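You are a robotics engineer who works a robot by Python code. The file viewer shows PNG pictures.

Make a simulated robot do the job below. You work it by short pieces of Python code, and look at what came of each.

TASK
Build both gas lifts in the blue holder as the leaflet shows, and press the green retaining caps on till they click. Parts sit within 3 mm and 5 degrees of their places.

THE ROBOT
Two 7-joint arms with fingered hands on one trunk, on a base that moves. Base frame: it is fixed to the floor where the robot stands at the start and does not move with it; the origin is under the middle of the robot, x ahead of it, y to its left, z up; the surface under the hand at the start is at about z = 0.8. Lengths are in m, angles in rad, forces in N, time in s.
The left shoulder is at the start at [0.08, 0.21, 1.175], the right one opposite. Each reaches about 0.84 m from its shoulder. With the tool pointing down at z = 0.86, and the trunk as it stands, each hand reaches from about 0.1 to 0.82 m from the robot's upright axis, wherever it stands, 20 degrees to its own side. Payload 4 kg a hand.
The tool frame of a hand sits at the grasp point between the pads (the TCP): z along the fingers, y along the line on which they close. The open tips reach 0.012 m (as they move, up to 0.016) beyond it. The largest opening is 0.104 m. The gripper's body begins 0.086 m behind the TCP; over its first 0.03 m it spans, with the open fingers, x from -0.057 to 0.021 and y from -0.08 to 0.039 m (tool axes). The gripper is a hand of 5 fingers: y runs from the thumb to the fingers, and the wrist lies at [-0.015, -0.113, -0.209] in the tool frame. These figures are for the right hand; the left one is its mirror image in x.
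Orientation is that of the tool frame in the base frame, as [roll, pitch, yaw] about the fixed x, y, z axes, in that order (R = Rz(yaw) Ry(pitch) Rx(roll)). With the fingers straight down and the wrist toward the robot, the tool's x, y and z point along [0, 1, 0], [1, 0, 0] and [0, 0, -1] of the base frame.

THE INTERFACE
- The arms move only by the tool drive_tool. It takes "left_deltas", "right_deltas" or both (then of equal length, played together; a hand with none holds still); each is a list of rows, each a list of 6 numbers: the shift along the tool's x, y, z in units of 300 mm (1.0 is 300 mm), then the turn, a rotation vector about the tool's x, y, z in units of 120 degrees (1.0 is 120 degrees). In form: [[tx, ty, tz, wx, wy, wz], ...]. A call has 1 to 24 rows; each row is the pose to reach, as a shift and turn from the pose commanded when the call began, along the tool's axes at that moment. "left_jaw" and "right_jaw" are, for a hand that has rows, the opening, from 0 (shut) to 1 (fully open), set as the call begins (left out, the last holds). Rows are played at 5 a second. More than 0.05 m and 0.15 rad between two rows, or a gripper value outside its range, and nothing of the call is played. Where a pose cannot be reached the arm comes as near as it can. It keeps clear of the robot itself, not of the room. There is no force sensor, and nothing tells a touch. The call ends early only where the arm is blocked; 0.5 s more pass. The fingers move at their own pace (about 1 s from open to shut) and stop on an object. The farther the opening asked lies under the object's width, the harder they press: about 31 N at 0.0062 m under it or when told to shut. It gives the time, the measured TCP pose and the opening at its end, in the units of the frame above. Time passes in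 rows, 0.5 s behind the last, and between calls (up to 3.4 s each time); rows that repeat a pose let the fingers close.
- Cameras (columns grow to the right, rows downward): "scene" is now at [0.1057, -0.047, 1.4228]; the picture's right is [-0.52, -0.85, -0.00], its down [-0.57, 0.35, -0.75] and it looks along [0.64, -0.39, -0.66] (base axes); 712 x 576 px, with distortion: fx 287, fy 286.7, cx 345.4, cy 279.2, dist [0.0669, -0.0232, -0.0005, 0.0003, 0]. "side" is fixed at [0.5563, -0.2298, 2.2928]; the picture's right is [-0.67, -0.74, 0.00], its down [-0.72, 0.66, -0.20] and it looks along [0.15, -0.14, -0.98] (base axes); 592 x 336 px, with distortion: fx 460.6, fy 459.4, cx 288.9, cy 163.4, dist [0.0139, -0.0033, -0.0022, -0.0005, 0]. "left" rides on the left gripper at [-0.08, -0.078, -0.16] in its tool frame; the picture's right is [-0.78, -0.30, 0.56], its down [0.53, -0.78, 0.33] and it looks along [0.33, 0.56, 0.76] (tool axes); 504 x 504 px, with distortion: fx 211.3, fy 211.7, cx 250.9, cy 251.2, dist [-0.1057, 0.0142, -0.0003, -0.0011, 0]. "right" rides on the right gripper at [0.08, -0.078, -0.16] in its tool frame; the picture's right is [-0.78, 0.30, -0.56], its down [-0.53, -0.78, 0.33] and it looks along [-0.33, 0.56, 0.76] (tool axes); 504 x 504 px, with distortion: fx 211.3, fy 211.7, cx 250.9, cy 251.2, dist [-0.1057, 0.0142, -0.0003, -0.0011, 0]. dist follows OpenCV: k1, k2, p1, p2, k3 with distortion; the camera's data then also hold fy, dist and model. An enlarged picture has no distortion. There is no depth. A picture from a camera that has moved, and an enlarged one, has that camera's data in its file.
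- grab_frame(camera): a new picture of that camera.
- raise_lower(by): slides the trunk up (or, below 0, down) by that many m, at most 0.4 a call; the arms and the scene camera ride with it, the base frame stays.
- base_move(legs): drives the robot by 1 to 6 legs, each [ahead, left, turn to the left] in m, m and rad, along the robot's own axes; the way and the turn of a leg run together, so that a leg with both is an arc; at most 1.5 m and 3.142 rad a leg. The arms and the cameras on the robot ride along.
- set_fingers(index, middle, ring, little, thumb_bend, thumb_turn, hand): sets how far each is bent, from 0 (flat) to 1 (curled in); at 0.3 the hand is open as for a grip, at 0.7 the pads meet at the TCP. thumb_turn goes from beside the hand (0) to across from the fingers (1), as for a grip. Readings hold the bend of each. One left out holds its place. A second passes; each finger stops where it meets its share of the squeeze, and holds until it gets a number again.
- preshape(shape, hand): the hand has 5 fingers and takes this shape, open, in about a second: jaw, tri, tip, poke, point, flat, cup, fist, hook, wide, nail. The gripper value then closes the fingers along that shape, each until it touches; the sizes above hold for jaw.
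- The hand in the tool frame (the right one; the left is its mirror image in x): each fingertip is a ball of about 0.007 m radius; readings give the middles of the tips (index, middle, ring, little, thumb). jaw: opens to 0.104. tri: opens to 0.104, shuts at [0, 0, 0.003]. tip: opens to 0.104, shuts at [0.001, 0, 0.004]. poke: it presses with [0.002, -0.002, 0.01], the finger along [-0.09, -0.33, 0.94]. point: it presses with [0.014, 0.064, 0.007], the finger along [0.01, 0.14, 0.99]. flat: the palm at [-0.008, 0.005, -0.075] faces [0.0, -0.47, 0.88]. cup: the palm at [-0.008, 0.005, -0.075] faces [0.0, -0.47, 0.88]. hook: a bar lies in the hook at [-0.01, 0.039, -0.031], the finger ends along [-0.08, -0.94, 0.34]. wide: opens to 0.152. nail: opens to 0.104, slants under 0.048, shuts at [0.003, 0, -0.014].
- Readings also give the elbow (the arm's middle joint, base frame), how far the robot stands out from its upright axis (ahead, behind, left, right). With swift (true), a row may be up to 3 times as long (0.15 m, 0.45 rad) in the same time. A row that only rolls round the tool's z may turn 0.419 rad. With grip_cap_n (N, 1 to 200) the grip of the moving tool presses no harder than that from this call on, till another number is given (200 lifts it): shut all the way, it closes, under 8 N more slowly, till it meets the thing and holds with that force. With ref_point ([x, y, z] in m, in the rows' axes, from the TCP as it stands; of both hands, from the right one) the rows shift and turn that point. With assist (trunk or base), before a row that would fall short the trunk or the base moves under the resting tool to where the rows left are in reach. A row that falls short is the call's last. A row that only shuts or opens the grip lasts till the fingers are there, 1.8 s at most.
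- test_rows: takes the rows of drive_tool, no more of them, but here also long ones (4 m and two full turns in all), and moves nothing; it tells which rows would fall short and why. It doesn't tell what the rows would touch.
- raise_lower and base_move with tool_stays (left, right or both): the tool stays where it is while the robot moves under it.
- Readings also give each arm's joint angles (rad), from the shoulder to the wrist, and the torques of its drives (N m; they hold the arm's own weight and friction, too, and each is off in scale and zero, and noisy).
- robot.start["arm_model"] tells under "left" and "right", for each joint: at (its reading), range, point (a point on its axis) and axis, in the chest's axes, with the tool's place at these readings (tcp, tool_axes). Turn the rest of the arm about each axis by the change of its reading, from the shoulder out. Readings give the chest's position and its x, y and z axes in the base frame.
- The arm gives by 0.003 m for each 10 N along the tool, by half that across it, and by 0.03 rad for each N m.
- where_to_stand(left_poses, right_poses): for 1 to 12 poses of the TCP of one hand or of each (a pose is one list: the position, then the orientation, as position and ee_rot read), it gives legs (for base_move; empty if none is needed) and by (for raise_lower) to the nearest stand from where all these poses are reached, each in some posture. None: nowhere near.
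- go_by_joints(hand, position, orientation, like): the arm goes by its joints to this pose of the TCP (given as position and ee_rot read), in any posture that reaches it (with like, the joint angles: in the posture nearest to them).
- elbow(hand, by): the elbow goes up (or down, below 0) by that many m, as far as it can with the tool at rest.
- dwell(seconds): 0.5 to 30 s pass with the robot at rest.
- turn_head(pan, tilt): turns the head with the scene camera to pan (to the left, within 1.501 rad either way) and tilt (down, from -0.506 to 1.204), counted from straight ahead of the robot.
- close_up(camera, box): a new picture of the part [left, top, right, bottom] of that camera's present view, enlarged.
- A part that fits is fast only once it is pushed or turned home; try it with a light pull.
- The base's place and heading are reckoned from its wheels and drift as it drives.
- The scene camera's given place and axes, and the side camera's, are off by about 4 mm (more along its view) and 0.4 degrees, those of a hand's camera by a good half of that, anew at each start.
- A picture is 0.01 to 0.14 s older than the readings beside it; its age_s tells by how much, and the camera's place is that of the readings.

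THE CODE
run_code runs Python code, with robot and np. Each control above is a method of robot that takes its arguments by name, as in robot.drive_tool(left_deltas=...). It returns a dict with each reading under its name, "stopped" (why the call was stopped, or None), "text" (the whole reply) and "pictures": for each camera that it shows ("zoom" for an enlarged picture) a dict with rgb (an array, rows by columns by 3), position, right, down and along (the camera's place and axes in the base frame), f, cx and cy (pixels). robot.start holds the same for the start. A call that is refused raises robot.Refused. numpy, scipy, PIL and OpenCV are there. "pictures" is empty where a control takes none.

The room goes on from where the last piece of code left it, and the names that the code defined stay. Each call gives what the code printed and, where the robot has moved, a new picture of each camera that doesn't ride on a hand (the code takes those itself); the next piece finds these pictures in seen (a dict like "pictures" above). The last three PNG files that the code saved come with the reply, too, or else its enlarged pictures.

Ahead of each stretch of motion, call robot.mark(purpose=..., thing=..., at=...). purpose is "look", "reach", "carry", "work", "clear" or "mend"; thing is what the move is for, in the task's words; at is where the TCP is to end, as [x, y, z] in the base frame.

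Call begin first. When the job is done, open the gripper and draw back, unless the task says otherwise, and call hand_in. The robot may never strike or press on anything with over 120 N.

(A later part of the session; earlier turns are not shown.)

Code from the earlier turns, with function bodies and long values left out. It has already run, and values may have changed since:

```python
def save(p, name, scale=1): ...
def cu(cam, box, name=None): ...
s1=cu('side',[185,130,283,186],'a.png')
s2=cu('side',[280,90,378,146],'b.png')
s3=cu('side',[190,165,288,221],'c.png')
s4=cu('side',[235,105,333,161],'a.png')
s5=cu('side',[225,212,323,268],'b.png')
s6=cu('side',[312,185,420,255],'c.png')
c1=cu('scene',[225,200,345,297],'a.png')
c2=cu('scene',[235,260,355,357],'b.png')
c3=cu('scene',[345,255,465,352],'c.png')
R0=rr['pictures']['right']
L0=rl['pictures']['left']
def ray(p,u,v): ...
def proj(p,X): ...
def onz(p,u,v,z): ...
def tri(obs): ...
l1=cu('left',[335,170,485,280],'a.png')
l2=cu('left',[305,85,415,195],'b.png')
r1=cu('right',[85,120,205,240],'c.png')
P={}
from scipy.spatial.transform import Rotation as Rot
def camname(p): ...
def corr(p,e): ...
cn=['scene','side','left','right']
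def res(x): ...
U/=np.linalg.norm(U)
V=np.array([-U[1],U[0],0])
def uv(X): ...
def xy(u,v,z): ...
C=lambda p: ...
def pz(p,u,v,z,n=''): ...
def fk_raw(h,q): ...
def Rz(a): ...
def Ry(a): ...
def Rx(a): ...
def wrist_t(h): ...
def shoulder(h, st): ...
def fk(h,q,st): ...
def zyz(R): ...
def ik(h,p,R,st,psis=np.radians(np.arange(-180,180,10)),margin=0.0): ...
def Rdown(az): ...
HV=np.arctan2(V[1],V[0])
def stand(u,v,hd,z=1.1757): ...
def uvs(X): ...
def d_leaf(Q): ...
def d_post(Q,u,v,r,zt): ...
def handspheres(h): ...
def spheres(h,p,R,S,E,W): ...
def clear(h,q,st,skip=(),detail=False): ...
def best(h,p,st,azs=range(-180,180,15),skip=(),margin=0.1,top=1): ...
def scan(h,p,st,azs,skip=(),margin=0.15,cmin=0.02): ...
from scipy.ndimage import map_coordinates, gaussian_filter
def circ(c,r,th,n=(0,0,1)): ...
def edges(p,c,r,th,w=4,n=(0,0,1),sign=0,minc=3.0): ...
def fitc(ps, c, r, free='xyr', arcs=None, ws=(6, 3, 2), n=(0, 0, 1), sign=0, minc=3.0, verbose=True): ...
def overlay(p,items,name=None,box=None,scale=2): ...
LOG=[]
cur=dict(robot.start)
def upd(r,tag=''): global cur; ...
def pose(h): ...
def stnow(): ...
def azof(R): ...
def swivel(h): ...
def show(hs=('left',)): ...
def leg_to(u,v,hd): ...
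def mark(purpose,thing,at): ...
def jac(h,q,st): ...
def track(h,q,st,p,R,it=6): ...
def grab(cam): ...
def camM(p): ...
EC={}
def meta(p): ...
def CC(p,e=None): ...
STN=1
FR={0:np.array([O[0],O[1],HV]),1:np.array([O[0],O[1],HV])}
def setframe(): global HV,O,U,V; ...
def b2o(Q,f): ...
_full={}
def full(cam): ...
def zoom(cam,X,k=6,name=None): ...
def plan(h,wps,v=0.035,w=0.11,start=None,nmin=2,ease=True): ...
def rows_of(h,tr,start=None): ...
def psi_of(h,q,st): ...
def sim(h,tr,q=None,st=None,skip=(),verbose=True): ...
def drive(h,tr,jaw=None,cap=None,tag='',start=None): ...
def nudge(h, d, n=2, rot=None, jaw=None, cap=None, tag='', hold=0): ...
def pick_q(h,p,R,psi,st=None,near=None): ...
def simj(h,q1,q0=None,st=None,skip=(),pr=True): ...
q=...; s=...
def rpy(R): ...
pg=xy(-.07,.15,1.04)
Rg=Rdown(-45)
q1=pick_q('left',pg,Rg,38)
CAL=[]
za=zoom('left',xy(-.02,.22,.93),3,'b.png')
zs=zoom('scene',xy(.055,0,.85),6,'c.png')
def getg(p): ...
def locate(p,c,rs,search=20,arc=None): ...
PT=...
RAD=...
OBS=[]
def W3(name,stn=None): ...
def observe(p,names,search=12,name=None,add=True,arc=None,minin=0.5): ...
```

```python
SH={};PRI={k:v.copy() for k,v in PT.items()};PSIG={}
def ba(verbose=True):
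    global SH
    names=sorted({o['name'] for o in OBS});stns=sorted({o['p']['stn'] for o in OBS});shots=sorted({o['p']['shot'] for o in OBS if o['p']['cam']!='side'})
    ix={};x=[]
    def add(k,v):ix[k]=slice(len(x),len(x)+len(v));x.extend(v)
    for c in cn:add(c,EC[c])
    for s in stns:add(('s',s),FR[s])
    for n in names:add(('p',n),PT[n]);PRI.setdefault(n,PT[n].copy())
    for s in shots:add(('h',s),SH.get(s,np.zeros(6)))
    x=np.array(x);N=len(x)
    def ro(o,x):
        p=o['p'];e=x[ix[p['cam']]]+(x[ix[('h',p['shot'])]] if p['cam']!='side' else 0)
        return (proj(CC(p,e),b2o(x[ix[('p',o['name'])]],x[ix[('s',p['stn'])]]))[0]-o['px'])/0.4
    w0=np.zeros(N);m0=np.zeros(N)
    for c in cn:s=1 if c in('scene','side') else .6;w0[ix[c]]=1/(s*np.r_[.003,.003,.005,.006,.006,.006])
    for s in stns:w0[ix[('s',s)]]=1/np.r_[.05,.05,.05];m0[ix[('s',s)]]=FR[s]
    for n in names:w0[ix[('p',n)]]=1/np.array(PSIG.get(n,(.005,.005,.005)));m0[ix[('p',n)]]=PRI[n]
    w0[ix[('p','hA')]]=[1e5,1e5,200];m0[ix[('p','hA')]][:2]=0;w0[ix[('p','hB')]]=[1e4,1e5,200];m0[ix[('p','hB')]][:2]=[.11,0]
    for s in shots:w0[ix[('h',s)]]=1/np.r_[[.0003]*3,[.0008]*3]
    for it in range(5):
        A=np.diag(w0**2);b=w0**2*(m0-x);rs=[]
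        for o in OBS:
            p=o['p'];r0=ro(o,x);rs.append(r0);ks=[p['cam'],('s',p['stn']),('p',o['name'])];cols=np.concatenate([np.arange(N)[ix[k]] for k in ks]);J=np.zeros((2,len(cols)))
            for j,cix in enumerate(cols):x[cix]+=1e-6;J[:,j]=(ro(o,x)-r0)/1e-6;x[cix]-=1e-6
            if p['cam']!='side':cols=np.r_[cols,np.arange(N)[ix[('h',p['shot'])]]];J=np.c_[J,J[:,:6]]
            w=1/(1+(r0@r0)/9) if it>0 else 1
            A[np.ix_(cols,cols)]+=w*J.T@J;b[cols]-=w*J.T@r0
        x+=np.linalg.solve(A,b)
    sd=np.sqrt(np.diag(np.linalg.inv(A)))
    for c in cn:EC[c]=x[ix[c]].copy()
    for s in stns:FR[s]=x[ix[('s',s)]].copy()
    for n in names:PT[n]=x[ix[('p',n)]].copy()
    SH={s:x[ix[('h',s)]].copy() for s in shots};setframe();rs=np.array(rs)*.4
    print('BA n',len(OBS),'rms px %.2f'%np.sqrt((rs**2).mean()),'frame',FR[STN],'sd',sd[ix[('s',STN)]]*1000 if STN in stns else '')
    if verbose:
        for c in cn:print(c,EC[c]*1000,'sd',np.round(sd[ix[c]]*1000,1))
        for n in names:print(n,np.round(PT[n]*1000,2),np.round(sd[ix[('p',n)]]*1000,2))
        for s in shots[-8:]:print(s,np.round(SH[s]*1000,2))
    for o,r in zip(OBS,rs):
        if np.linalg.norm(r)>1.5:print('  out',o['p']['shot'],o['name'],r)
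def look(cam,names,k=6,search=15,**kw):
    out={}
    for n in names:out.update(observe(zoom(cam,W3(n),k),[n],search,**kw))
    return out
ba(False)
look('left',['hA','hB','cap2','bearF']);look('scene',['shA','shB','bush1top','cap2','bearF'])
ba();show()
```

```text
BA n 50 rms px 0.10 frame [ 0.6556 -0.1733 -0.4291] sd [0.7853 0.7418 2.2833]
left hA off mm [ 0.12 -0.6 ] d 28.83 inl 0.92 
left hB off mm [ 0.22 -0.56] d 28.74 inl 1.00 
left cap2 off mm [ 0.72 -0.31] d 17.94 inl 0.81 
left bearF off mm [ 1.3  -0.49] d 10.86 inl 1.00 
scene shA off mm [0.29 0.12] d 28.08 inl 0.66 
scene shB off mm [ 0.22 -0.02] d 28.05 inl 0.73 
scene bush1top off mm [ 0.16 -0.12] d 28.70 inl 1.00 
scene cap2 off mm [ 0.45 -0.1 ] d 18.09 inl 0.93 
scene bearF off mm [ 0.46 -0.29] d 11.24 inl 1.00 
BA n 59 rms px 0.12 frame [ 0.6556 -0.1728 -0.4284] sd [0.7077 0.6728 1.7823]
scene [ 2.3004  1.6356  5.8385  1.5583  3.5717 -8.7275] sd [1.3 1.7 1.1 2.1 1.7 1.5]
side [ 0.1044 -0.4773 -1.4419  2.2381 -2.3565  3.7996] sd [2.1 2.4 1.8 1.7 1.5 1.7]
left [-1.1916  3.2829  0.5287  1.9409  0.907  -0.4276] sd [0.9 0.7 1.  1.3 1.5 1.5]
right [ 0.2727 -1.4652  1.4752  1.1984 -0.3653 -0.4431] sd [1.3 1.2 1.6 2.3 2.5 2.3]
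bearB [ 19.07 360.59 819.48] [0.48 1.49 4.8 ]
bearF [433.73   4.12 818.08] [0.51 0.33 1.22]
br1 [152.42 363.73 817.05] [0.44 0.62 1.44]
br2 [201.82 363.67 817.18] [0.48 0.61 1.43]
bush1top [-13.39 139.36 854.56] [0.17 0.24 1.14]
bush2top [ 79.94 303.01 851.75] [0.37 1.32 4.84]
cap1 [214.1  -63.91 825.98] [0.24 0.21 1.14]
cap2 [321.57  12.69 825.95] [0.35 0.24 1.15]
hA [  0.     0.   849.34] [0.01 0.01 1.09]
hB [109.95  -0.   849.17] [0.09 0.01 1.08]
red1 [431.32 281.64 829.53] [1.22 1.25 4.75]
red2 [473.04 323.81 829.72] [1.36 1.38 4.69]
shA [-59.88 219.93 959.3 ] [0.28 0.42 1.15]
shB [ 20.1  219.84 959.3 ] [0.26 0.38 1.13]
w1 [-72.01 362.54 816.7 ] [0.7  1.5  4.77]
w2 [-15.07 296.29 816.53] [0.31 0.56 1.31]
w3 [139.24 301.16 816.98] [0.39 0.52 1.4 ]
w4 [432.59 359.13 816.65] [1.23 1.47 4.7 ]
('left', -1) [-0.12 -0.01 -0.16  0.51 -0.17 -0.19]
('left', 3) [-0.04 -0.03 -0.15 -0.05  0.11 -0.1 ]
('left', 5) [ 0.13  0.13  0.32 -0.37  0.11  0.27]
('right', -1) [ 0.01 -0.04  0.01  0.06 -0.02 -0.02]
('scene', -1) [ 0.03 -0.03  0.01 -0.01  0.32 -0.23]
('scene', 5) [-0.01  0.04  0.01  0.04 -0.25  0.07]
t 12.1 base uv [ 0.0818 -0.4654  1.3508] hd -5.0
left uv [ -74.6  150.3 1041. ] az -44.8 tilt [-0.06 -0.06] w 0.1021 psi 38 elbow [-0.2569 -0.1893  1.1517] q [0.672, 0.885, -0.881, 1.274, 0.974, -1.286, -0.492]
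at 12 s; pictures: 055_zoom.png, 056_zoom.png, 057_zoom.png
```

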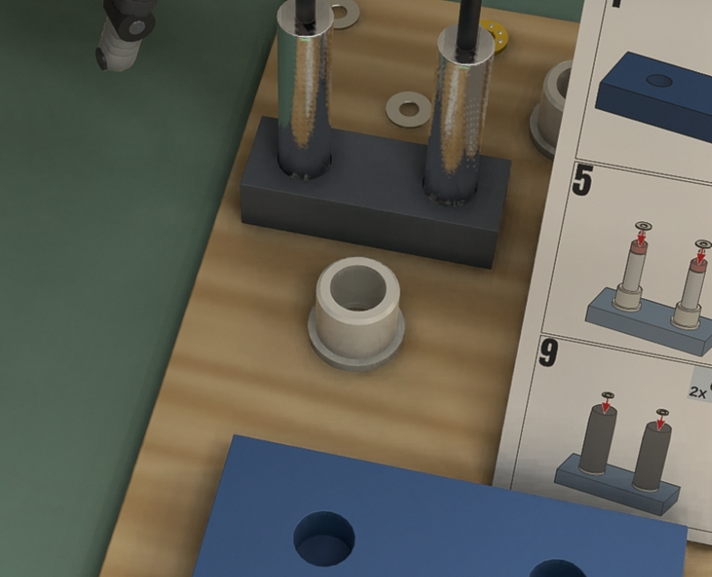

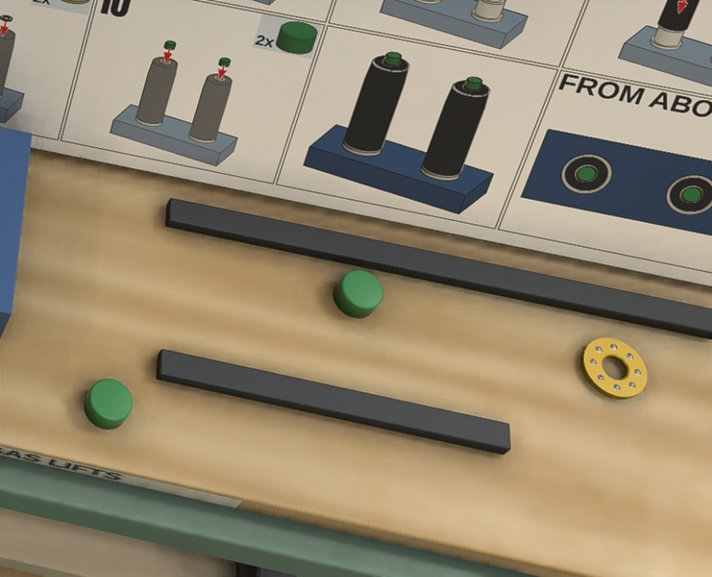

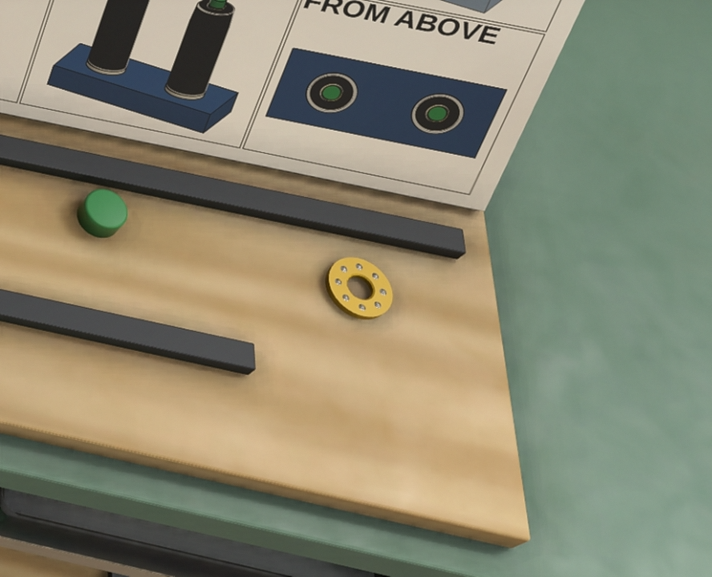

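```python
Rg=Rdown(-45);c=W3('shA')
tr=plan('left',[(np.r_[c[:2],1.022],Rg),(np.r_[c[:2],.985],Rg),(np.r_[c[:2],.942],Rg)],v=0.025);sim('left',tr,skip=('cA',))
print(np.round(uvs(np.array([t[0] for t in tr])),3))
r=drive('left',tr,jaw=0.56);show();print(cur['left_fingertips'])
z=zoom('left',W3('shA'),3);observe(z,['shA'],10,add=False)
def tips(h):p,R=pose(h);return p+np.array(cur[h+'_fingertips'])@R.T
def ballring(p,X,r=0.007):
    n=np.array(X)-p['position'];return (X,r,n)
q=CC(z);T=tips('left');overlay(q,[(W3('shA'),.014)]+[ballring(q,T[i]) for i in(0,1,4)],'a.png')
z2=zoom('scene',W3('shA'),6);q=CC(z2);overlay(q,[(W3('shA'),.014)]+[ballring(q,T[i]) for i in(0,1,4)],'b.png',box=(200,150,520,430),scale=3)
```

```text
rows 8 err 0.0000 lim 0.61 psi 40 q [ 0.39  0.97 -0.81  0.65  1.1  -0.96 -0.8 ] {'shelf': 0.067, 'cB': 0.037}
[[-0.072  0.164  1.041]
 [-0.067  0.187  1.038]
 [-0.062  0.209  1.032]
 [-0.06   0.22   1.015]
 [-0.06   0.22   0.991]
 [-0.06   0.22   0.968]
 [-0.06   0.22   0.95 ]
 [-0.06   0.22   0.942]]
t 14.1 base uv [ 0.0818 -0.4654  1.3513] hd -5.0
left uv [-58.3 218.4 940.5] az -44.9 tilt [-0.06 -0.06] w 0.0572 psi 40 elbow [-0.2106 -0.1456  1.166 ] q [0.407, 0.953, -0.822, 0.684, 1.084, -0.97, -0.78]
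[[-0.009, 0.0362, 0.0042], [0.0089, 0.0363, 0.0041], [0.0248, -0.0074, -0.0546], [0.0372, -0.0084, -0.0618], [-0.0002, -0.0365, 0.0028]]
left shA off mm [ 0.21 -0.94] d 26.68 inl 0.50 REJ
at 14 s; pictures: scene, side, a.png, b.png
```

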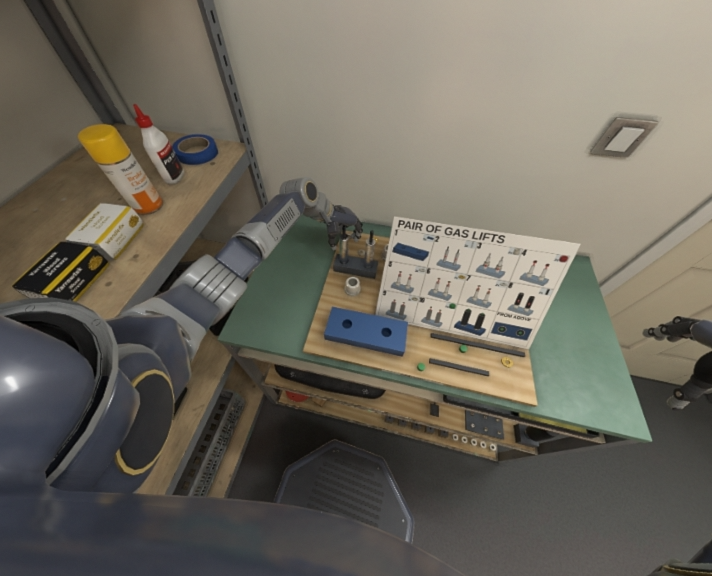

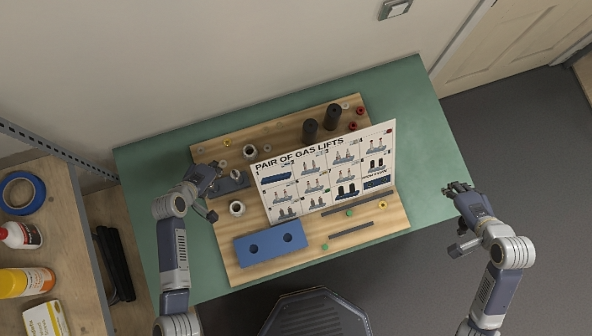

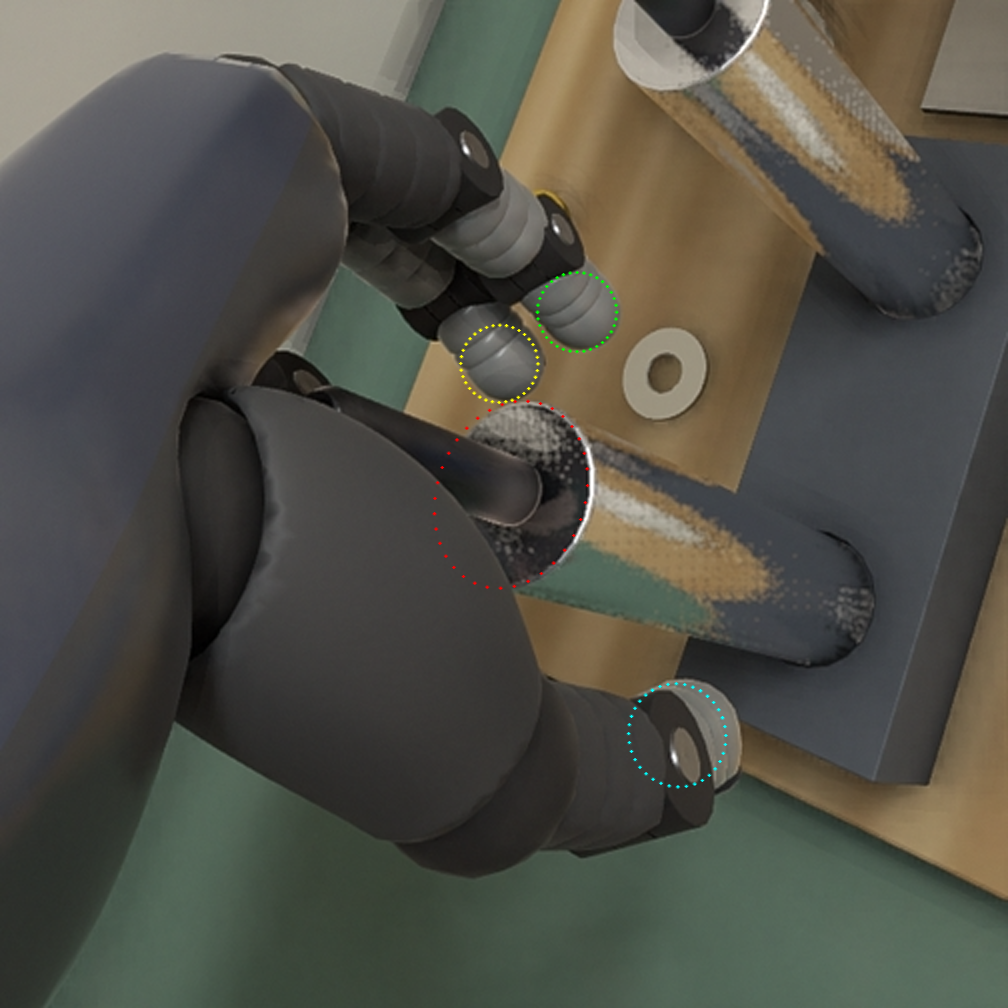

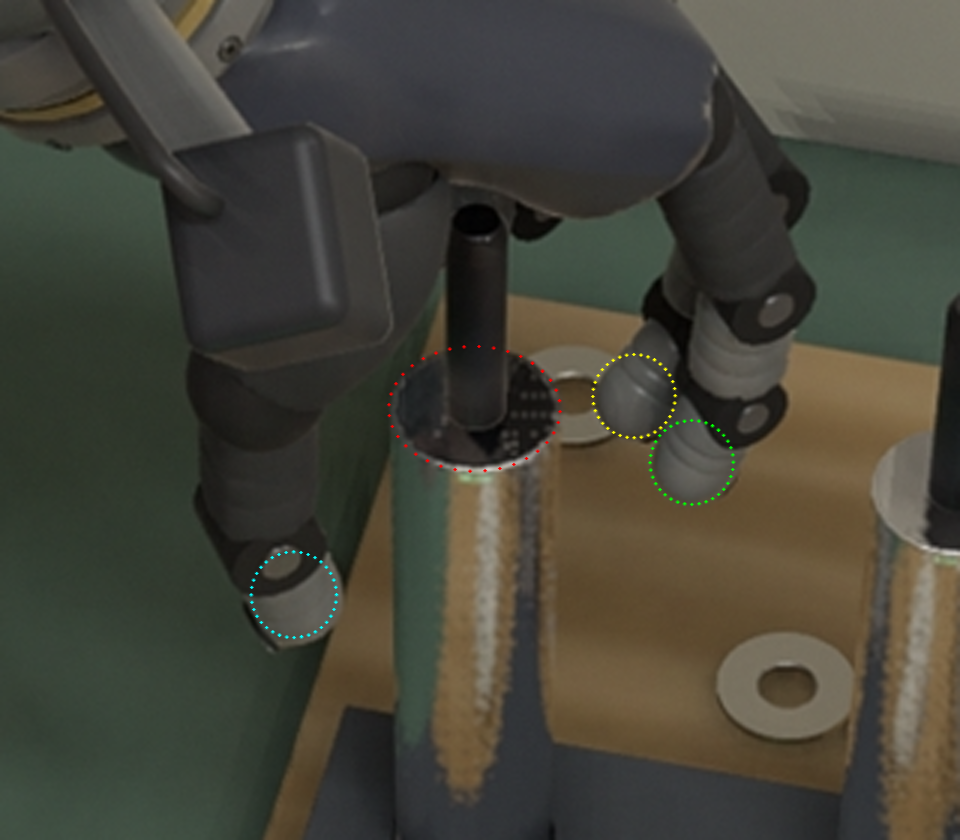

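```python
# keep track of the commanded pose
pm,Rm=np.array(LOG[-2][1]['left_position']),Rot.from_euler('xyz',LOG[-2][1]['left_ee_rot']).as_matrix()
rw=np.array(rows_of('left',tr,(pm,Rm))[-1]);Rj=Rot.from_euler('xyz',rpy(Rot.from_euler('z',0.0).as_matrix()@Rg)).as_matrix()
_f=FR[STN].copy();Rj=Rz(np.radians(-24.27420921026724)-HV)@Rg
CMD={'left':(pg+Rj@rw[:3]*0.3,Rj@Rot.from_rotvec(rw[3:]*np.radians(120)).as_matrix()),'right':pose('right')}
print(uv(CMD['left'][0]))
def drive(h,tr,jaw=None,cap=None,tag=''):
    rows=rows_of(h,tr,CMD[h]);assert len(rows)<=24,len(rows)
    kw={h+'_deltas':rows}
    if jaw is not None:kw[h+'_jaw']=float(jaw)
    if cap is not None:kw['grip_cap_n']=cap
    r=upd(robot.drive_tool(**kw),tag);CMD[h]=tr[-1]
    for k in r:
        if 'short' in k or 'back' in k:print(k,r[k])
    if r.get('stopped'):print(r['text'])
    p,R=pose(h);print('  meas-cmd mm',np.round([(p-CMD[h][0])@U*1000,(p-CMD[h][0])@V*1000,(p-CMD[h][0])[2]*1000],1),'rot mrad',np.round(Rot.from_matrix(R@CMD[h][1].T).as_rotvec()*1000,1))
    return r
def go(h,wps,v=0.035,w=0.11,jaw=None,cap=None,skip=(),dry=False,hold=0,**kw):
    tr=plan(h,wps,v,w,start=CMD[h],**kw);sim(h,tr,skip=skip)
    if dry:return tr
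    drive(h,tr+[tr[-1]]*hold,jaw,cap);show((h,))
def nudge(h,du,dv,dz,n=1,rot=None,jaw=None,cap=None,hold=0):
    p,R=CMD[h];d=(du*U+dv*V+np.array([0,0,dz]))/1000;rot=np.zeros(3) if rot is None else np.array(rot)
    tr=[(p+d*(i+1)/n,Rot.from_rotvec(rot*(i+1)/n).as_matrix()@R) for i in range(n)]
    drive(h,tr+[tr[-1]]*hold,jaw,cap);show((h,))
mark('reach','gas lift cartridge',xy(-.06,.22,.941))
nudge('left',-1.5,1.4,0,jaw=0,cap=20,hold=2);print(cur['left_fingertips'],cur['left_bend'],cur['left_joint torques'])
z=zoom('left',W3('shA'),3);q=CC(z);T=tips('left');overlay(q,[(W3('shA'),.014)]+[ballring(q,T[i]) for i in(0,1,4)],'a.png')
z2=zoom('scene',W3('shA'),6);q=CC(z2);overlay(q,[(W3('shA'),.014)]+[ballring(q,T[i]) for i in(0,1,4)],'b.png',box=(200,150,520,430),scale=3)
```

```text
[-0.059   0.2197  0.9411]
  meas-cmd mm [ 0.7 -1.4  0.4] rot mrad [3.  1.1 1.3]
t 15.2 base uv [ 0.0818 -0.4654  1.3513] hd -5.0
left uv [-59.8 219.7 941.5] az -44.8 tilt [-0.06 -0.06] w 0.0322 psi 40 elbow [-0.2096 -0.1462  1.1665] q [0.403, 0.96, -0.819, 0.67, 1.087, -0.969, -0.791]
[[-0.0088, 0.0214, 0.0043], [0.0094, 0.0214, 0.0043], [0.0248, -0.0074, -0.0546], [0.0372, -0.0084, -0.0618], [0.0004, -0.0248, 0.0033]] [0.58, 0.58, 0.95, 0.96, 0.56, 1.0] [-0.54, 15.53, 3.38, 4.18, 0.31, 0.57, 0.07]
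at 15 s; pictures: scene, side, a.png, b.png
```

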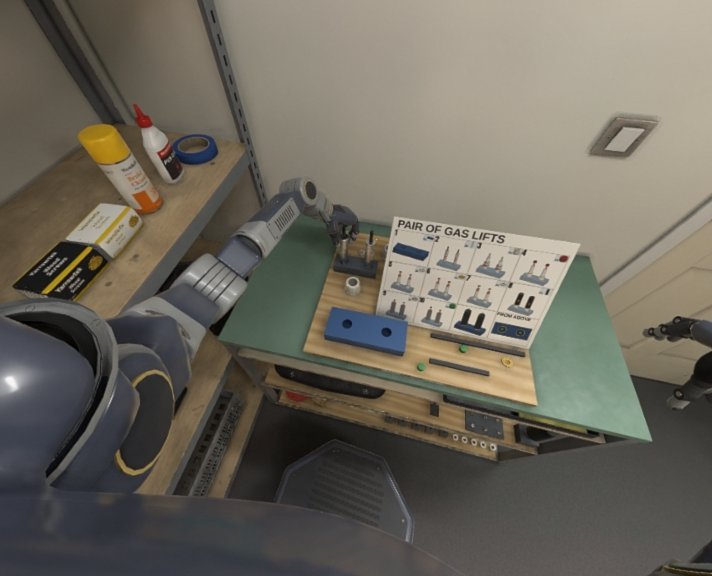

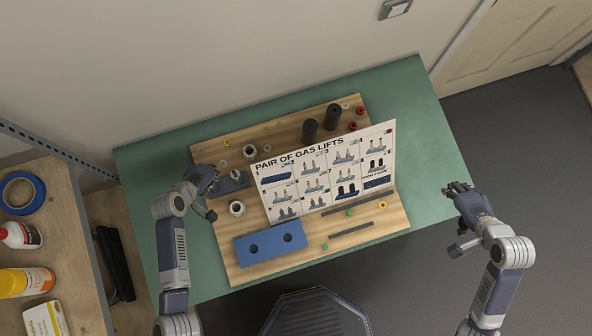

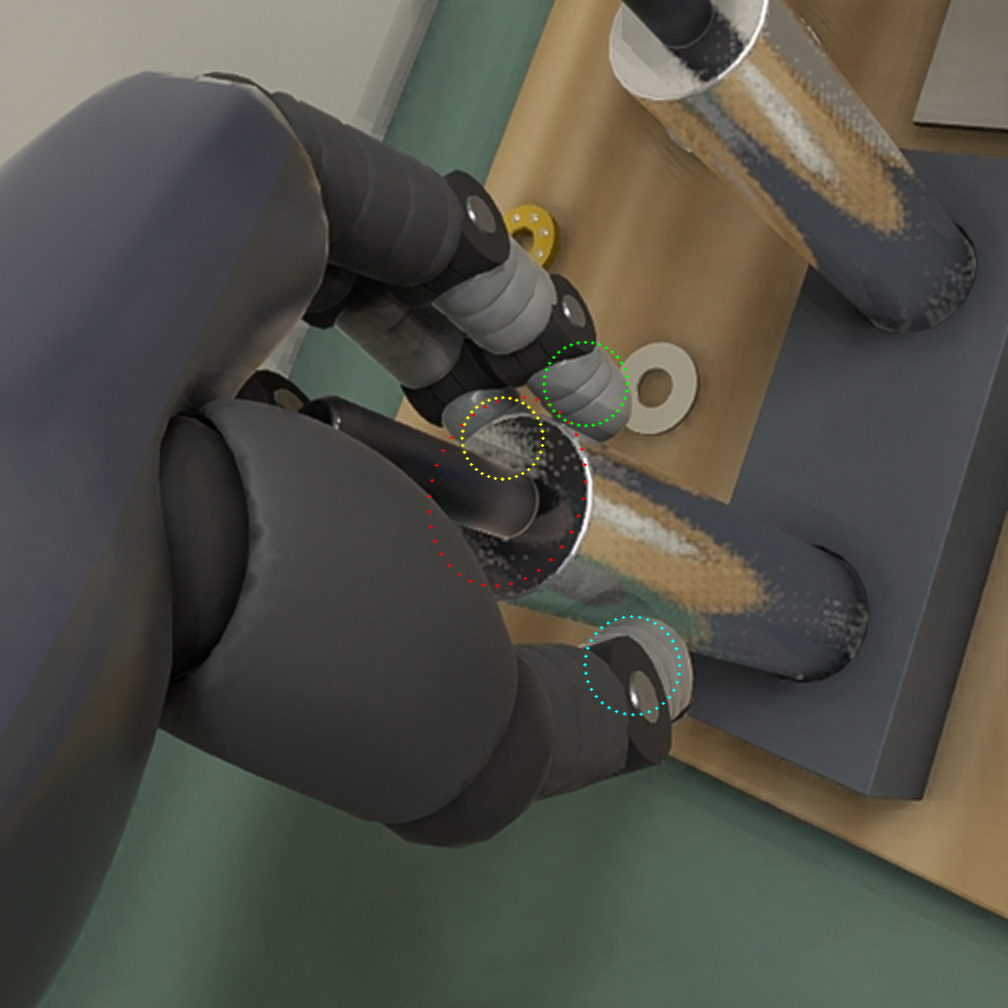

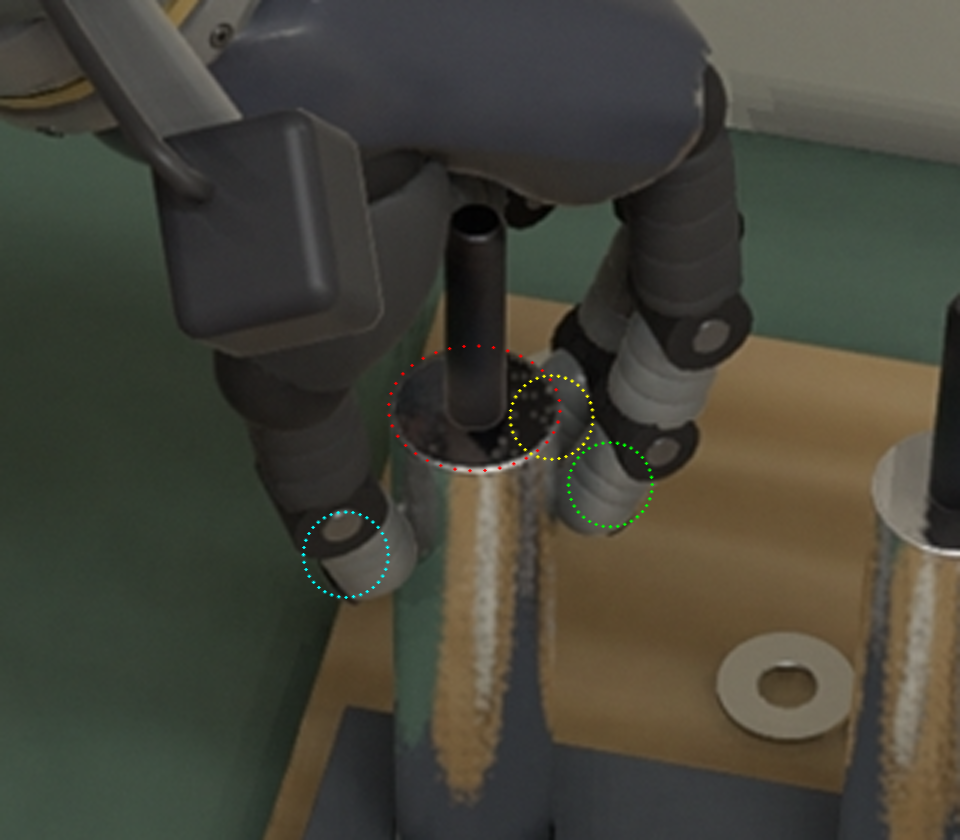

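```python
r=robot.grab_frame(camera='left');print({k:v for k,v in r.items() if k!='pictures'});g=r['pictures']['left']
print(meta(z));print(meta(g));p,R=pose('left');print(R.T@(g['position']-p),R.T@(z['position']-p),R.T@camM(g),R.T@camM(z))
observe(z,['w2'],12,add=False)
_full.clear()
z=zoom('left',W3('shA'),3);observe(z,['w2'],12,add=False);q=CC(z);overlay(q,[(W3('shA'),.014)],'a.png')
look('left',['bush1top','hA','hB'],add=False)
```

```text
{'stopped': None, 'text': 'taken', 'taken': ''}
{'position': array([ 0.7791, -0.1647,  1.1005]), 'right': array([-0.8319,  0.0052, -0.555 ]), 'down': array([ 0.2261,  0.9164, -0.3303]), 'along': array([ 0.5068, -0.4002, -0.7635]), 'f': 602.2, 'cx': 269.5, 'cy': 157.4, 'age_s': 0.032, 'cam': 'left', 'stn': 1, 'shot': ('left', 7)}
{'position': array([ 0.7791, -0.1647,  1.1005]), 'right': array([-0.8318,  0.0052, -0.555 ]), 'down': array([ 0.2261,  0.9164, -0.3304]), 'along': array([ 0.5068, -0.4003, -0.7634]), 'f': 211.3, 'cx': 250.9, 'cy': 251.2, 'fy': 211.7, 'dist': array([-0.1057,  0.0142, -0.0003, -0.0011,  0.    ]), 'model': 'radial', 'age_s': 0.033}
[-0.0789 -0.0779 -0.1589] [-0.0789 -0.0779 -0.1589] [[-0.7766  0.5344  0.3333]
 [-0.297  -0.7775  0.5544]
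 [ 0.5555  0.3316  0.7625]] [[-0.7767  0.5344  0.3333]
 [-0.297  -0.7775  0.5543]
 [ 0.5555  0.3315  0.7626]]
left w2 off mm [-2.01 -2.24] d 11.49 inl 1.00 
left w2 off mm [-2.01 -2.25] d 11.45 inl 1.00 
left bush1top off mm [-1.87 -1.23] d 28.69 inl 1.00
at 15 s; pictures: a.png
```

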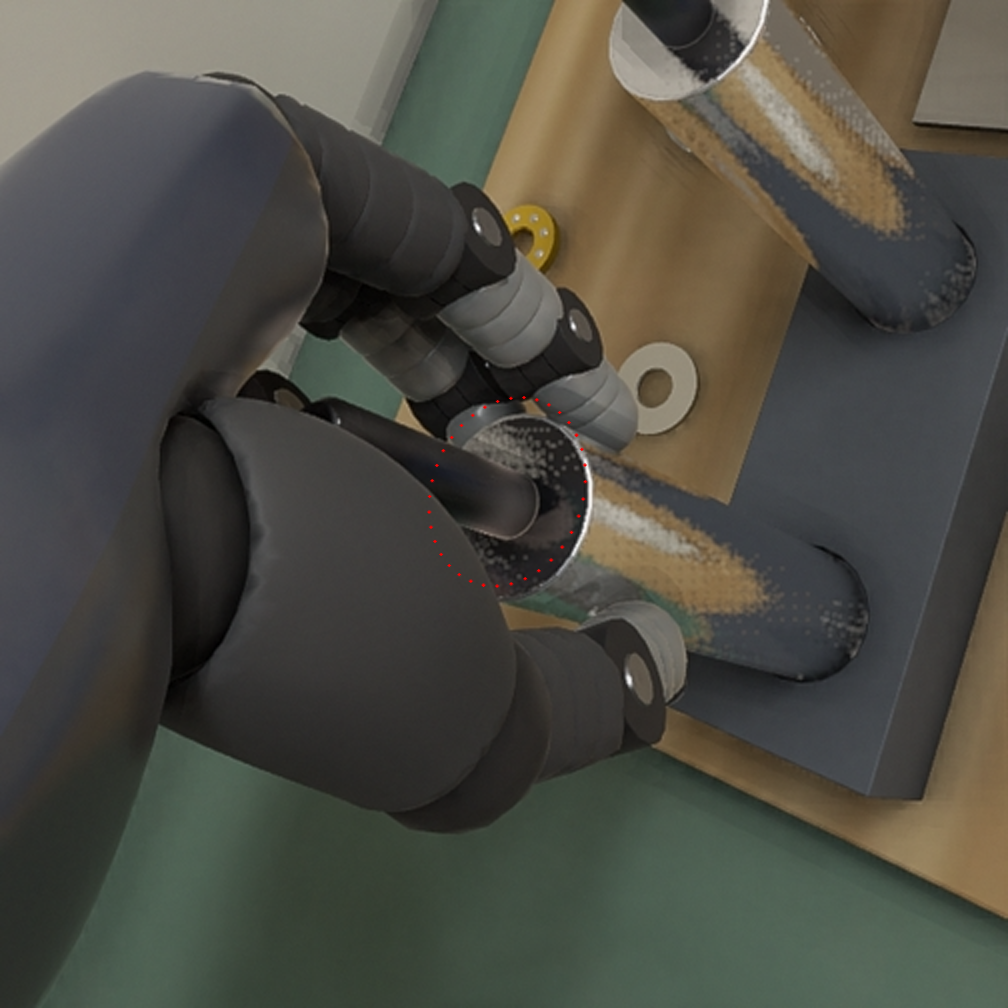

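```python
def rel(pic,rd,h='left'):
    p=np.array(rd[h+'_position']);R=Rot.from_euler('xyz',rd[h+'_ee_rot']).as_matrix()
    return np.round(R.T@(pic['position']-p)*1000,1),np.round(R.T@camM(pic),4).ravel()
print(rel(L0,robot.start));print(rel(CAL[0],LOG[2][1]));print(rel(za,LOG[4][1]));print(rel(z,LOG[-1][1]))
print(rel(R0,robot.start,'right'));gr=grab('right');print(rel(gr,LOG[-1][1],'right'))
for t,rd in LOG:print(rd['clock'],rd['left_position'],rd['left_ee_rot'],rd['right_position'],rd['right_ee_rot'],rd['chest position'],rd['chest axes'][2],rd['robot x, y, heading'],rd['right_joint angles'])
print([ (k,v['position']) for k,v in seen.items()], full('scene')['position'], zs['position'])
```

```text
(array([ -80.7,  -76.8, -159.7]), array([-0.7768,  0.5341,  0.3335, -0.2959, -0.7772,  0.5552,  0.5558,  0.3326,  0.7618]))
(array([ -81.8,  -78.4, -159.4]), array([-0.7751,  0.5351,  0.3358, -0.2961, -0.7773,  0.5552,  0.5581,  0.3309,  0.7609]))
(array([ -81.5,  -76.7, -159.6]), array([-0.7752,  0.5357,  0.3347, -0.296 , -0.7761,  0.5567,  0.5581,  0.3325,  0.7603]))
(array([ -78.9,  -77.9, -158.9]), array([-0.7766,  0.5344,  0.3333, -0.297 , -0.7775,  0.5544,  0.5555,  0.3316,  0.7625]))
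(array([  78.6,  -79.7, -160.4]), array([-0.7777, -0.5333, -0.3329,  0.2962, -0.7778,  0.5542, -0.5545,  0.3324,  0.7629]))
(array([  79.7,  -80.4, -159. ]), array([-0.7772, -0.5343, -0.3325,  0.296 , -0.7766,  0.5561, -0.5554,  0.3338,  0.7617]))
2.4 [0.6545, -0.3082, 1.1539] [-3.139, -0.002, 1.059] [0.3592, -0.6238, 1.1079] [-3.139, -0.002, 1.059] [0.2, -0.0572, 1.1742] [0.0012, -0.0026, 1.0] [0.1983, -0.0538, -0.515] [1.185, 1.199, -0.476, 1.784, 1.089, -2.016, 0.066]
5.7 [0.6546, -0.3081, 1.1535] [-3.139, -0.002, 1.058] [0.359, -0.6238, 1.1077] [-3.139, -0.002, 1.059] [0.199, -0.0572, 1.3492] [0.0011, -0.0023, 1.0] [0.1983, -0.0538, -0.515] [1.358, 0.648, -0.731, 1.902, 0.775, -1.7, -0.227]
7.3 [0.6546, -0.3082, 1.1538] [-3.139, -0.002, 1.058] [0.3588, -0.6243, 1.1081] [-3.139, -0.002, 1.059] [0.199, -0.0573, 1.3492] [0.0011, -0.0024, 1.0] [0.1983, -0.0538, -0.515] [1.358, 0.649, -0.731, 1.901, 0.775, -1.7, -0.227]
11.2 [0.8233, -0.1673, 1.0411] [-3.14, 0.0, 0.36] [0.3609, -0.6239, 1.1086] [-3.139, 0.0, 1.059] [0.2013, -0.0555, 1.3508] [0.0019, -0.0015, 1.0] [0.1983, -0.0538, -0.515] [1.36, 0.648, -0.731, 1.901, 0.775, -1.698, -0.229]
12.1 [0.8233, -0.1673, 1.041] [-3.14, 0.0, 0.36] [0.3609, -0.6238, 1.1086] [-3.139, 0.0, 1.059] [0.2013, -0.0555, 1.3508] [0.0019, -0.0014, 1.0] [0.1983, -0.0538, -0.515] [1.36, 0.648, -0.731, 1.901, 0.775, -1.698, -0.229]
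14.1 [0.8785, -0.2104, 0.9405] [-3.14, 0.0, 0.359] [0.3609, -0.624, 1.1085] [-3.139, 0.0, 1.059] [0.2016, -0.0558, 1.3513] [0.0021, -0.0017, 1.0] [0.1983, -0.0538, -0.515] [1.361, 0.646, -0.731, 1.901, 0.775, -1.698, -0.23]
15.2 [0.8803, -0.2096, 0.9415] [-3.14, 0.0, 0.36] [0.3609, -0.624, 1.1086] [-3.139, 0.0, 1.059] [0.2015, -0.0558, 1.3513] [0.002, -0.0017, 1.0] [0.1983, -0.0538, -0.515] [1.361, 0.646, -0.731, 1.901, 0.775, -1.698, -0.23]
[('scene', array([ 0.2995, -0.0868,  1.5801])), ('side', array([ 0.5563, -0.2298,  2.2928]))] [ 0.2995 -0.0868  1.5801] [ 0.2993 -0.0864  1.5796]
at 15 s; pictures: none, as the robot has not moved
```

```python
import inspect
RD={('left',-1):robot.start,('right',-1):robot.start}
def rd_of(shot):return robot.start if shot[1]<0 else LOG[shot[1]-1][1]
look('left',['w2','bush1top','shB'],k=4)
save(full('left'),'a.png',2)
SHS={'left':np.r_[[.001]*3,[.0012]*3],'right':np.r_[[.001]*3,[.0012]*3],'scene':np.r_[[.0004]*3,[.0008]*3]}
def ba(verbose=True,last=6):
    global SH
    names=sorted({o['name'] for o in OBS});stns=sorted({o['p']['stn'] for o in OBS});shots=sorted({o['p']['shot'] for o in OBS if o['p']['cam']!='side'},key=lambda s:s[1])
    ix={};x=[]
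    def add(k,v):ix[k]=slice(len(x),len(x)+len(v));x.extend(v)
    for c in cn:add(c,EC[c])
    for s in stns:add(('s',s),FR[s])
    for n in names:add(('p',n),PT[n]);PRI.setdefault(n,PT[n].copy())
    for s in shots:add(('h',s),SH.get(s,np.zeros(6)))
    x=np.array(x);N=len(x)
    def ro(o,x):
        p=o['p'];e=x[ix[p['cam']]]+(x[ix[('h',p['shot'])]] if p['cam']!='side' else 0)
        return (proj(CC(p,e),b2o(x[ix[('p',o['name'])]],x[ix[('s',p['stn'])]]))[0]-o['px'])/o.get('sig',0.35)
    w0=np.zeros(N);m0=np.zeros(N)
    for c in cn:s=1 if c in('scene','side') else .6;w0[ix[c]]=1/(s*np.r_[.003,.003,.005,.006,.006,.006])
    for s in stns:w0[ix[('s',s)]]=1/np.r_[.05,.05,.05];m0[ix[('s',s)]]=FR[s]
    for n in names:w0[ix[('p',n)]]=1/np.array(PSIG.get(n,(.005,.005,.005)));m0[ix[('p',n)]]=PRI[n]
    w0[ix[('p','hA')]][:2]=[1e5,1e5];m0[ix[('p','hA')]][:2]=0;w0[ix[('p','hB')]][:2]=[1e4,1e5];m0[ix[('p','hB')]][:2]=[.11,0]
    for s in shots:w0[ix[('h',s)]]=1/SHS[s[0]]
    for it in range(4):
        A=np.diag(w0**2);b=w0**2*(m0-x);rs=[]
        for o in OBS:
            p=o['p'];r0=ro(o,x);rs.append(r0*o.get('sig',.35));ks=[p['cam'],('s',p['stn']),('p',o['name'])];cols=np.concatenate([np.arange(N)[ix[k]] for k in ks]);J=np.zeros((2,len(cols)))
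            for j,cix in enumerate(cols):x[cix]+=1e-6;J[:,j]=(ro(o,x)-r0)/1e-6;x[cix]-=1e-6
            if p['cam']!='side':cols=np.r_[cols,np.arange(N)[ix[('h',p['shot'])]]];J=np.c_[J,J[:,:6]]
            w=1/(1+(r0@r0)/9) if it>0 else 1
            A[np.ix_(cols,cols)]+=w*J.T@J;b[cols]-=w*J.T@r0
        x+=np.linalg.solve(A,b)
    sd=np.sqrt(np.diag(np.linalg.inv(A)))
    for c in cn:EC[c]=x[ix[c]].copy()
    for s in stns:FR[s]=x[ix[('s',s)]].copy()
    for n in names:PT[n]=x[ix[('p',n)]].copy()
    SH={s:x[ix[('h',s)]].copy() for s in shots};setframe();rs=np.array(rs)
    print('BA n',len(OBS),'rms px %.2f'%np.sqrt((rs**2).mean()),'frame',FR[STN],'sd',sd[ix[('s',STN)]]*1000 if STN in stns else '')
    if verbose:
        for c in cn:print(c,EC[c]*1000,'sd',np.round(sd[ix[c]]*1000,1))
        for n in names:print(n,np.round(PT[n]*1000,2),np.round(sd[ix[('p',n)]]*1000,2))
    for s in shots[-last:] if last else []:
        p=[o['p'] for o in OBS if o['p']['shot']==s][0]
        if s[0]=='scene':print(s,np.round(SH[s]*1000,2));continue
        q=CS(p);rd=rd_of(s);R=Rot.from_euler('xyz',rd[s[0]+'_ee_rot']).as_matrix()
        print(s,'true-given (tool axes)',np.round(R.T@(q['position']-p['position'])*1000,1),'true cam in read tool',np.round(R.T@(q['position']-rd[s[0]+'_position'])*1000,1),'rot',np.round(SH[s][3:]*1000,1))
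    for o,r in zip(OBS,rs):
        if np.linalg.norm(r)>1.5:print('  out',o['p']['shot'],o['name'],r)
def CS(p):return CC(p,EC[p['cam']]+SH.get(p['shot'],np.zeros(6)))
ba(last=10)
```

```text
left w2 off mm [-2.05 -2.41] d 11.44 inl 0.94 
left bush1top off mm [-1.81 -1.14] d 28.64 inl 1.00 
left shB off mm [-2.65 -1.92] d 27.60 inl 0.76 
BA n 62 rms px 0.11 frame [ 0.6557 -0.1726 -0.4283] sd [1.0104 1.0062 2.065 ]
scene [ 2.6085  1.6922  5.4718  1.5265  2.9366 -8.3687] sd [1.4 1.7 1.3 2.  1.9 1.8]
side [-0.1178 -1.4877 -1.7569  1.516  -2.397   3.6002] sd [2.1 2.3 1.8 1.7 1.5 2. ]
left [-1.5813  2.3317  0.3123  1.1214  0.7905  0.3701] sd [1.  1.  1.1 1.6 1.5 1.8]
right [ 0.1973 -1.2232  1.3003  1.2321 -0.5431 -0.6146] sd [1.4 1.3 1.7 2.4 2.7 2.4]
bearB [ 19.08 360.59 819.48] [0.45 1.48 4.8 ]
bearF [433.98   4.11 817.54] [0.51 0.29 1.25]
br1 [152.48 363.91 816.4 ] [0.4  0.59 1.41]
br2 [201.91 363.86 816.48] [0.44 0.58 1.4 ]
bush1top [-13.39 139.38 854.45] [0.15 0.22 1.14]
bush2top [ 79.98 303.04 851.76] [0.33 1.32 4.84]
cap1 [214.21 -64.   825.67] [0.24 0.2  1.15]
cap2 [321.77  12.7  825.48] [0.36 0.21 1.17]
hA [  0.     0.   849.16] [0.01 0.01 1.11]
hB [109.99  -0.   848.92] [0.09 0.01 1.1 ]
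red1 [431.4  281.63 829.55] [1.21 1.23 4.75]
red2 [473.11 323.8  829.74] [1.34 1.36 4.7 ]
shA [-59.86 220.01 959.27] [0.27 0.39 1.16]
shB [ 20.14 220.02 959.14] [0.25 0.34 1.12]
w1 [-72.02 362.55 816.7 ] [0.67 1.49 4.78]
w2 [-15.12 296.38 816.  ] [0.27 0.52 1.29]
w3 [139.29 301.29 816.4 ] [0.35 0.49 1.36]
w4 [432.64 359.11 816.66] [1.21 1.46 4.7 ]
('scene', -1) [ 0.06 -0.02  0.03 -0.15  0.32 -0.17]
('left', -1) true-given (tool axes) [ 3.  -1.7 -0.4] true cam in read tool [ -77.8  -78.5 -160.1] rot [ 0.1 -0.2  0.1]
('right', -1) true-given (tool axes) [0.2 2.1 0.4] true cam in read tool [  78.7  -77.6 -159.9] rot [ 0.1 -0.1 -0.1]
('left', 3) true-given (tool axes) [ 2.6 -1.5  0.4] true cam in read tool [ -79.2  -79.9 -159. ] rot [-0.3  0.2 -0.4]
('left', 5) true-given (tool axes) [ 3.2 -1.6  1.2] true cam in read tool [ -78.3  -78.3 -158.4] rot [-0.5  0.9 -0.3]
('scene', 5) [-0.01  0.05  0.    0.18 -0.27  0.02]
('left', 7) true-given (tool axes) [ 2.3 -0.3 -0.7] true cam in read tool [ -76.6  -78.2 -159.5] rot [ 0.7 -0.8  0.7]
at 15 s; pictures: a.png
```

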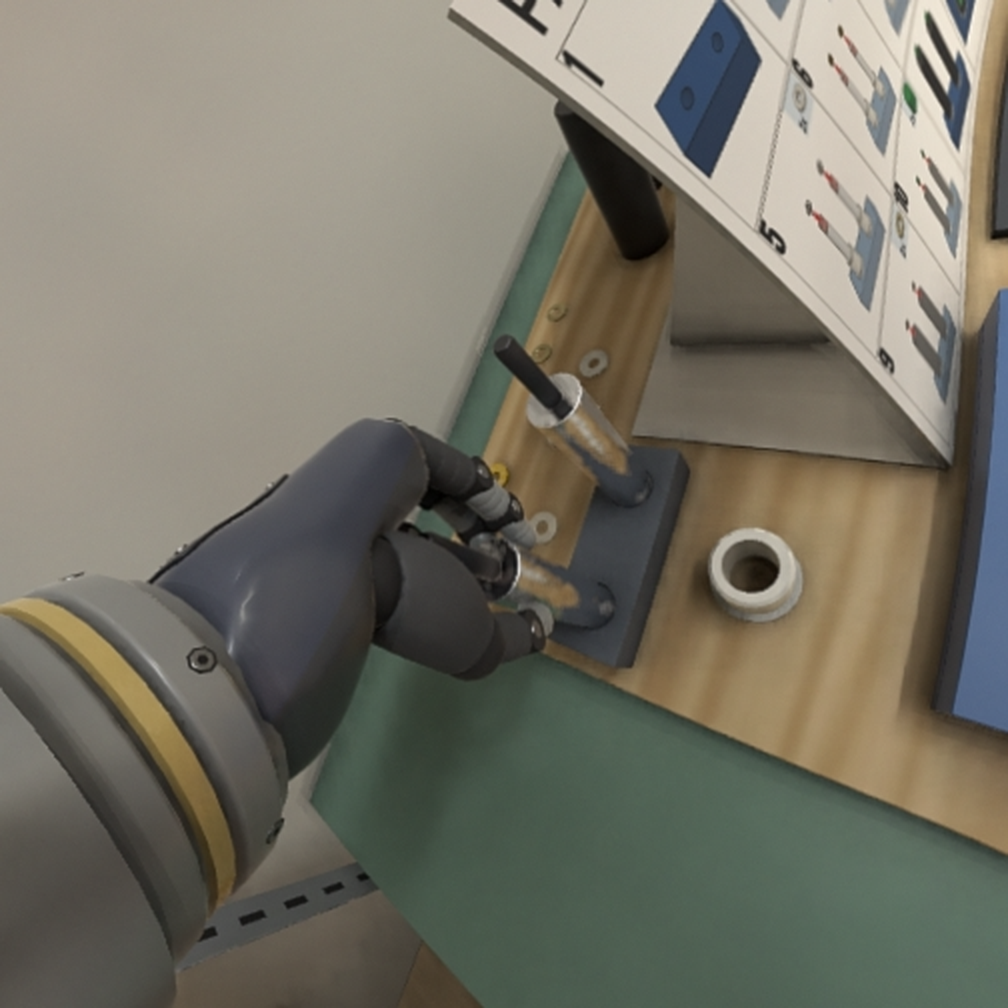

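```python
mark('carry','gas lift cartridge',xy(.11,0,.945))
nudge('left',0,0,62,n=5);print(cur['left_fingertips'],cur['left_joint torques'])
p,R=pose('left')
z=zoom('left',p+[0,0,-.06],3,'a.png');z2=zoom('scene',p+[0,0,-.07],6,'b.png')
```

```text
meas-cmd mm [-2.  -1.7  0.3] rot mrad [3.  1.1 1.3]
t 17.0 base uv [ 0.082  -0.4654  1.3505] hd -5.0
left uv [ -62.3  219.4 1003.4] az -44.8 tilt [-0.06 -0.06] w 0.0163 psi 39 elbow [-0.2219 -0.1414  1.1809] q [0.45, 1.009, -0.813, 0.822, 1.044, -1.105, -0.668]
[[-0.0095, 0.0159, 0.0032], [0.0108, 0.0145, 0.0043], [0.0256, -0.0057, -0.0648], [0.0371, -0.0066, -0.0704], [-0.0016, -0.0179, 0.0026]] [-0.93, 17.85, 4.81, 4.82, 0.58, 0.92, 0.05]
at 17 s; pictures: scene, side, a.png, b.png
```

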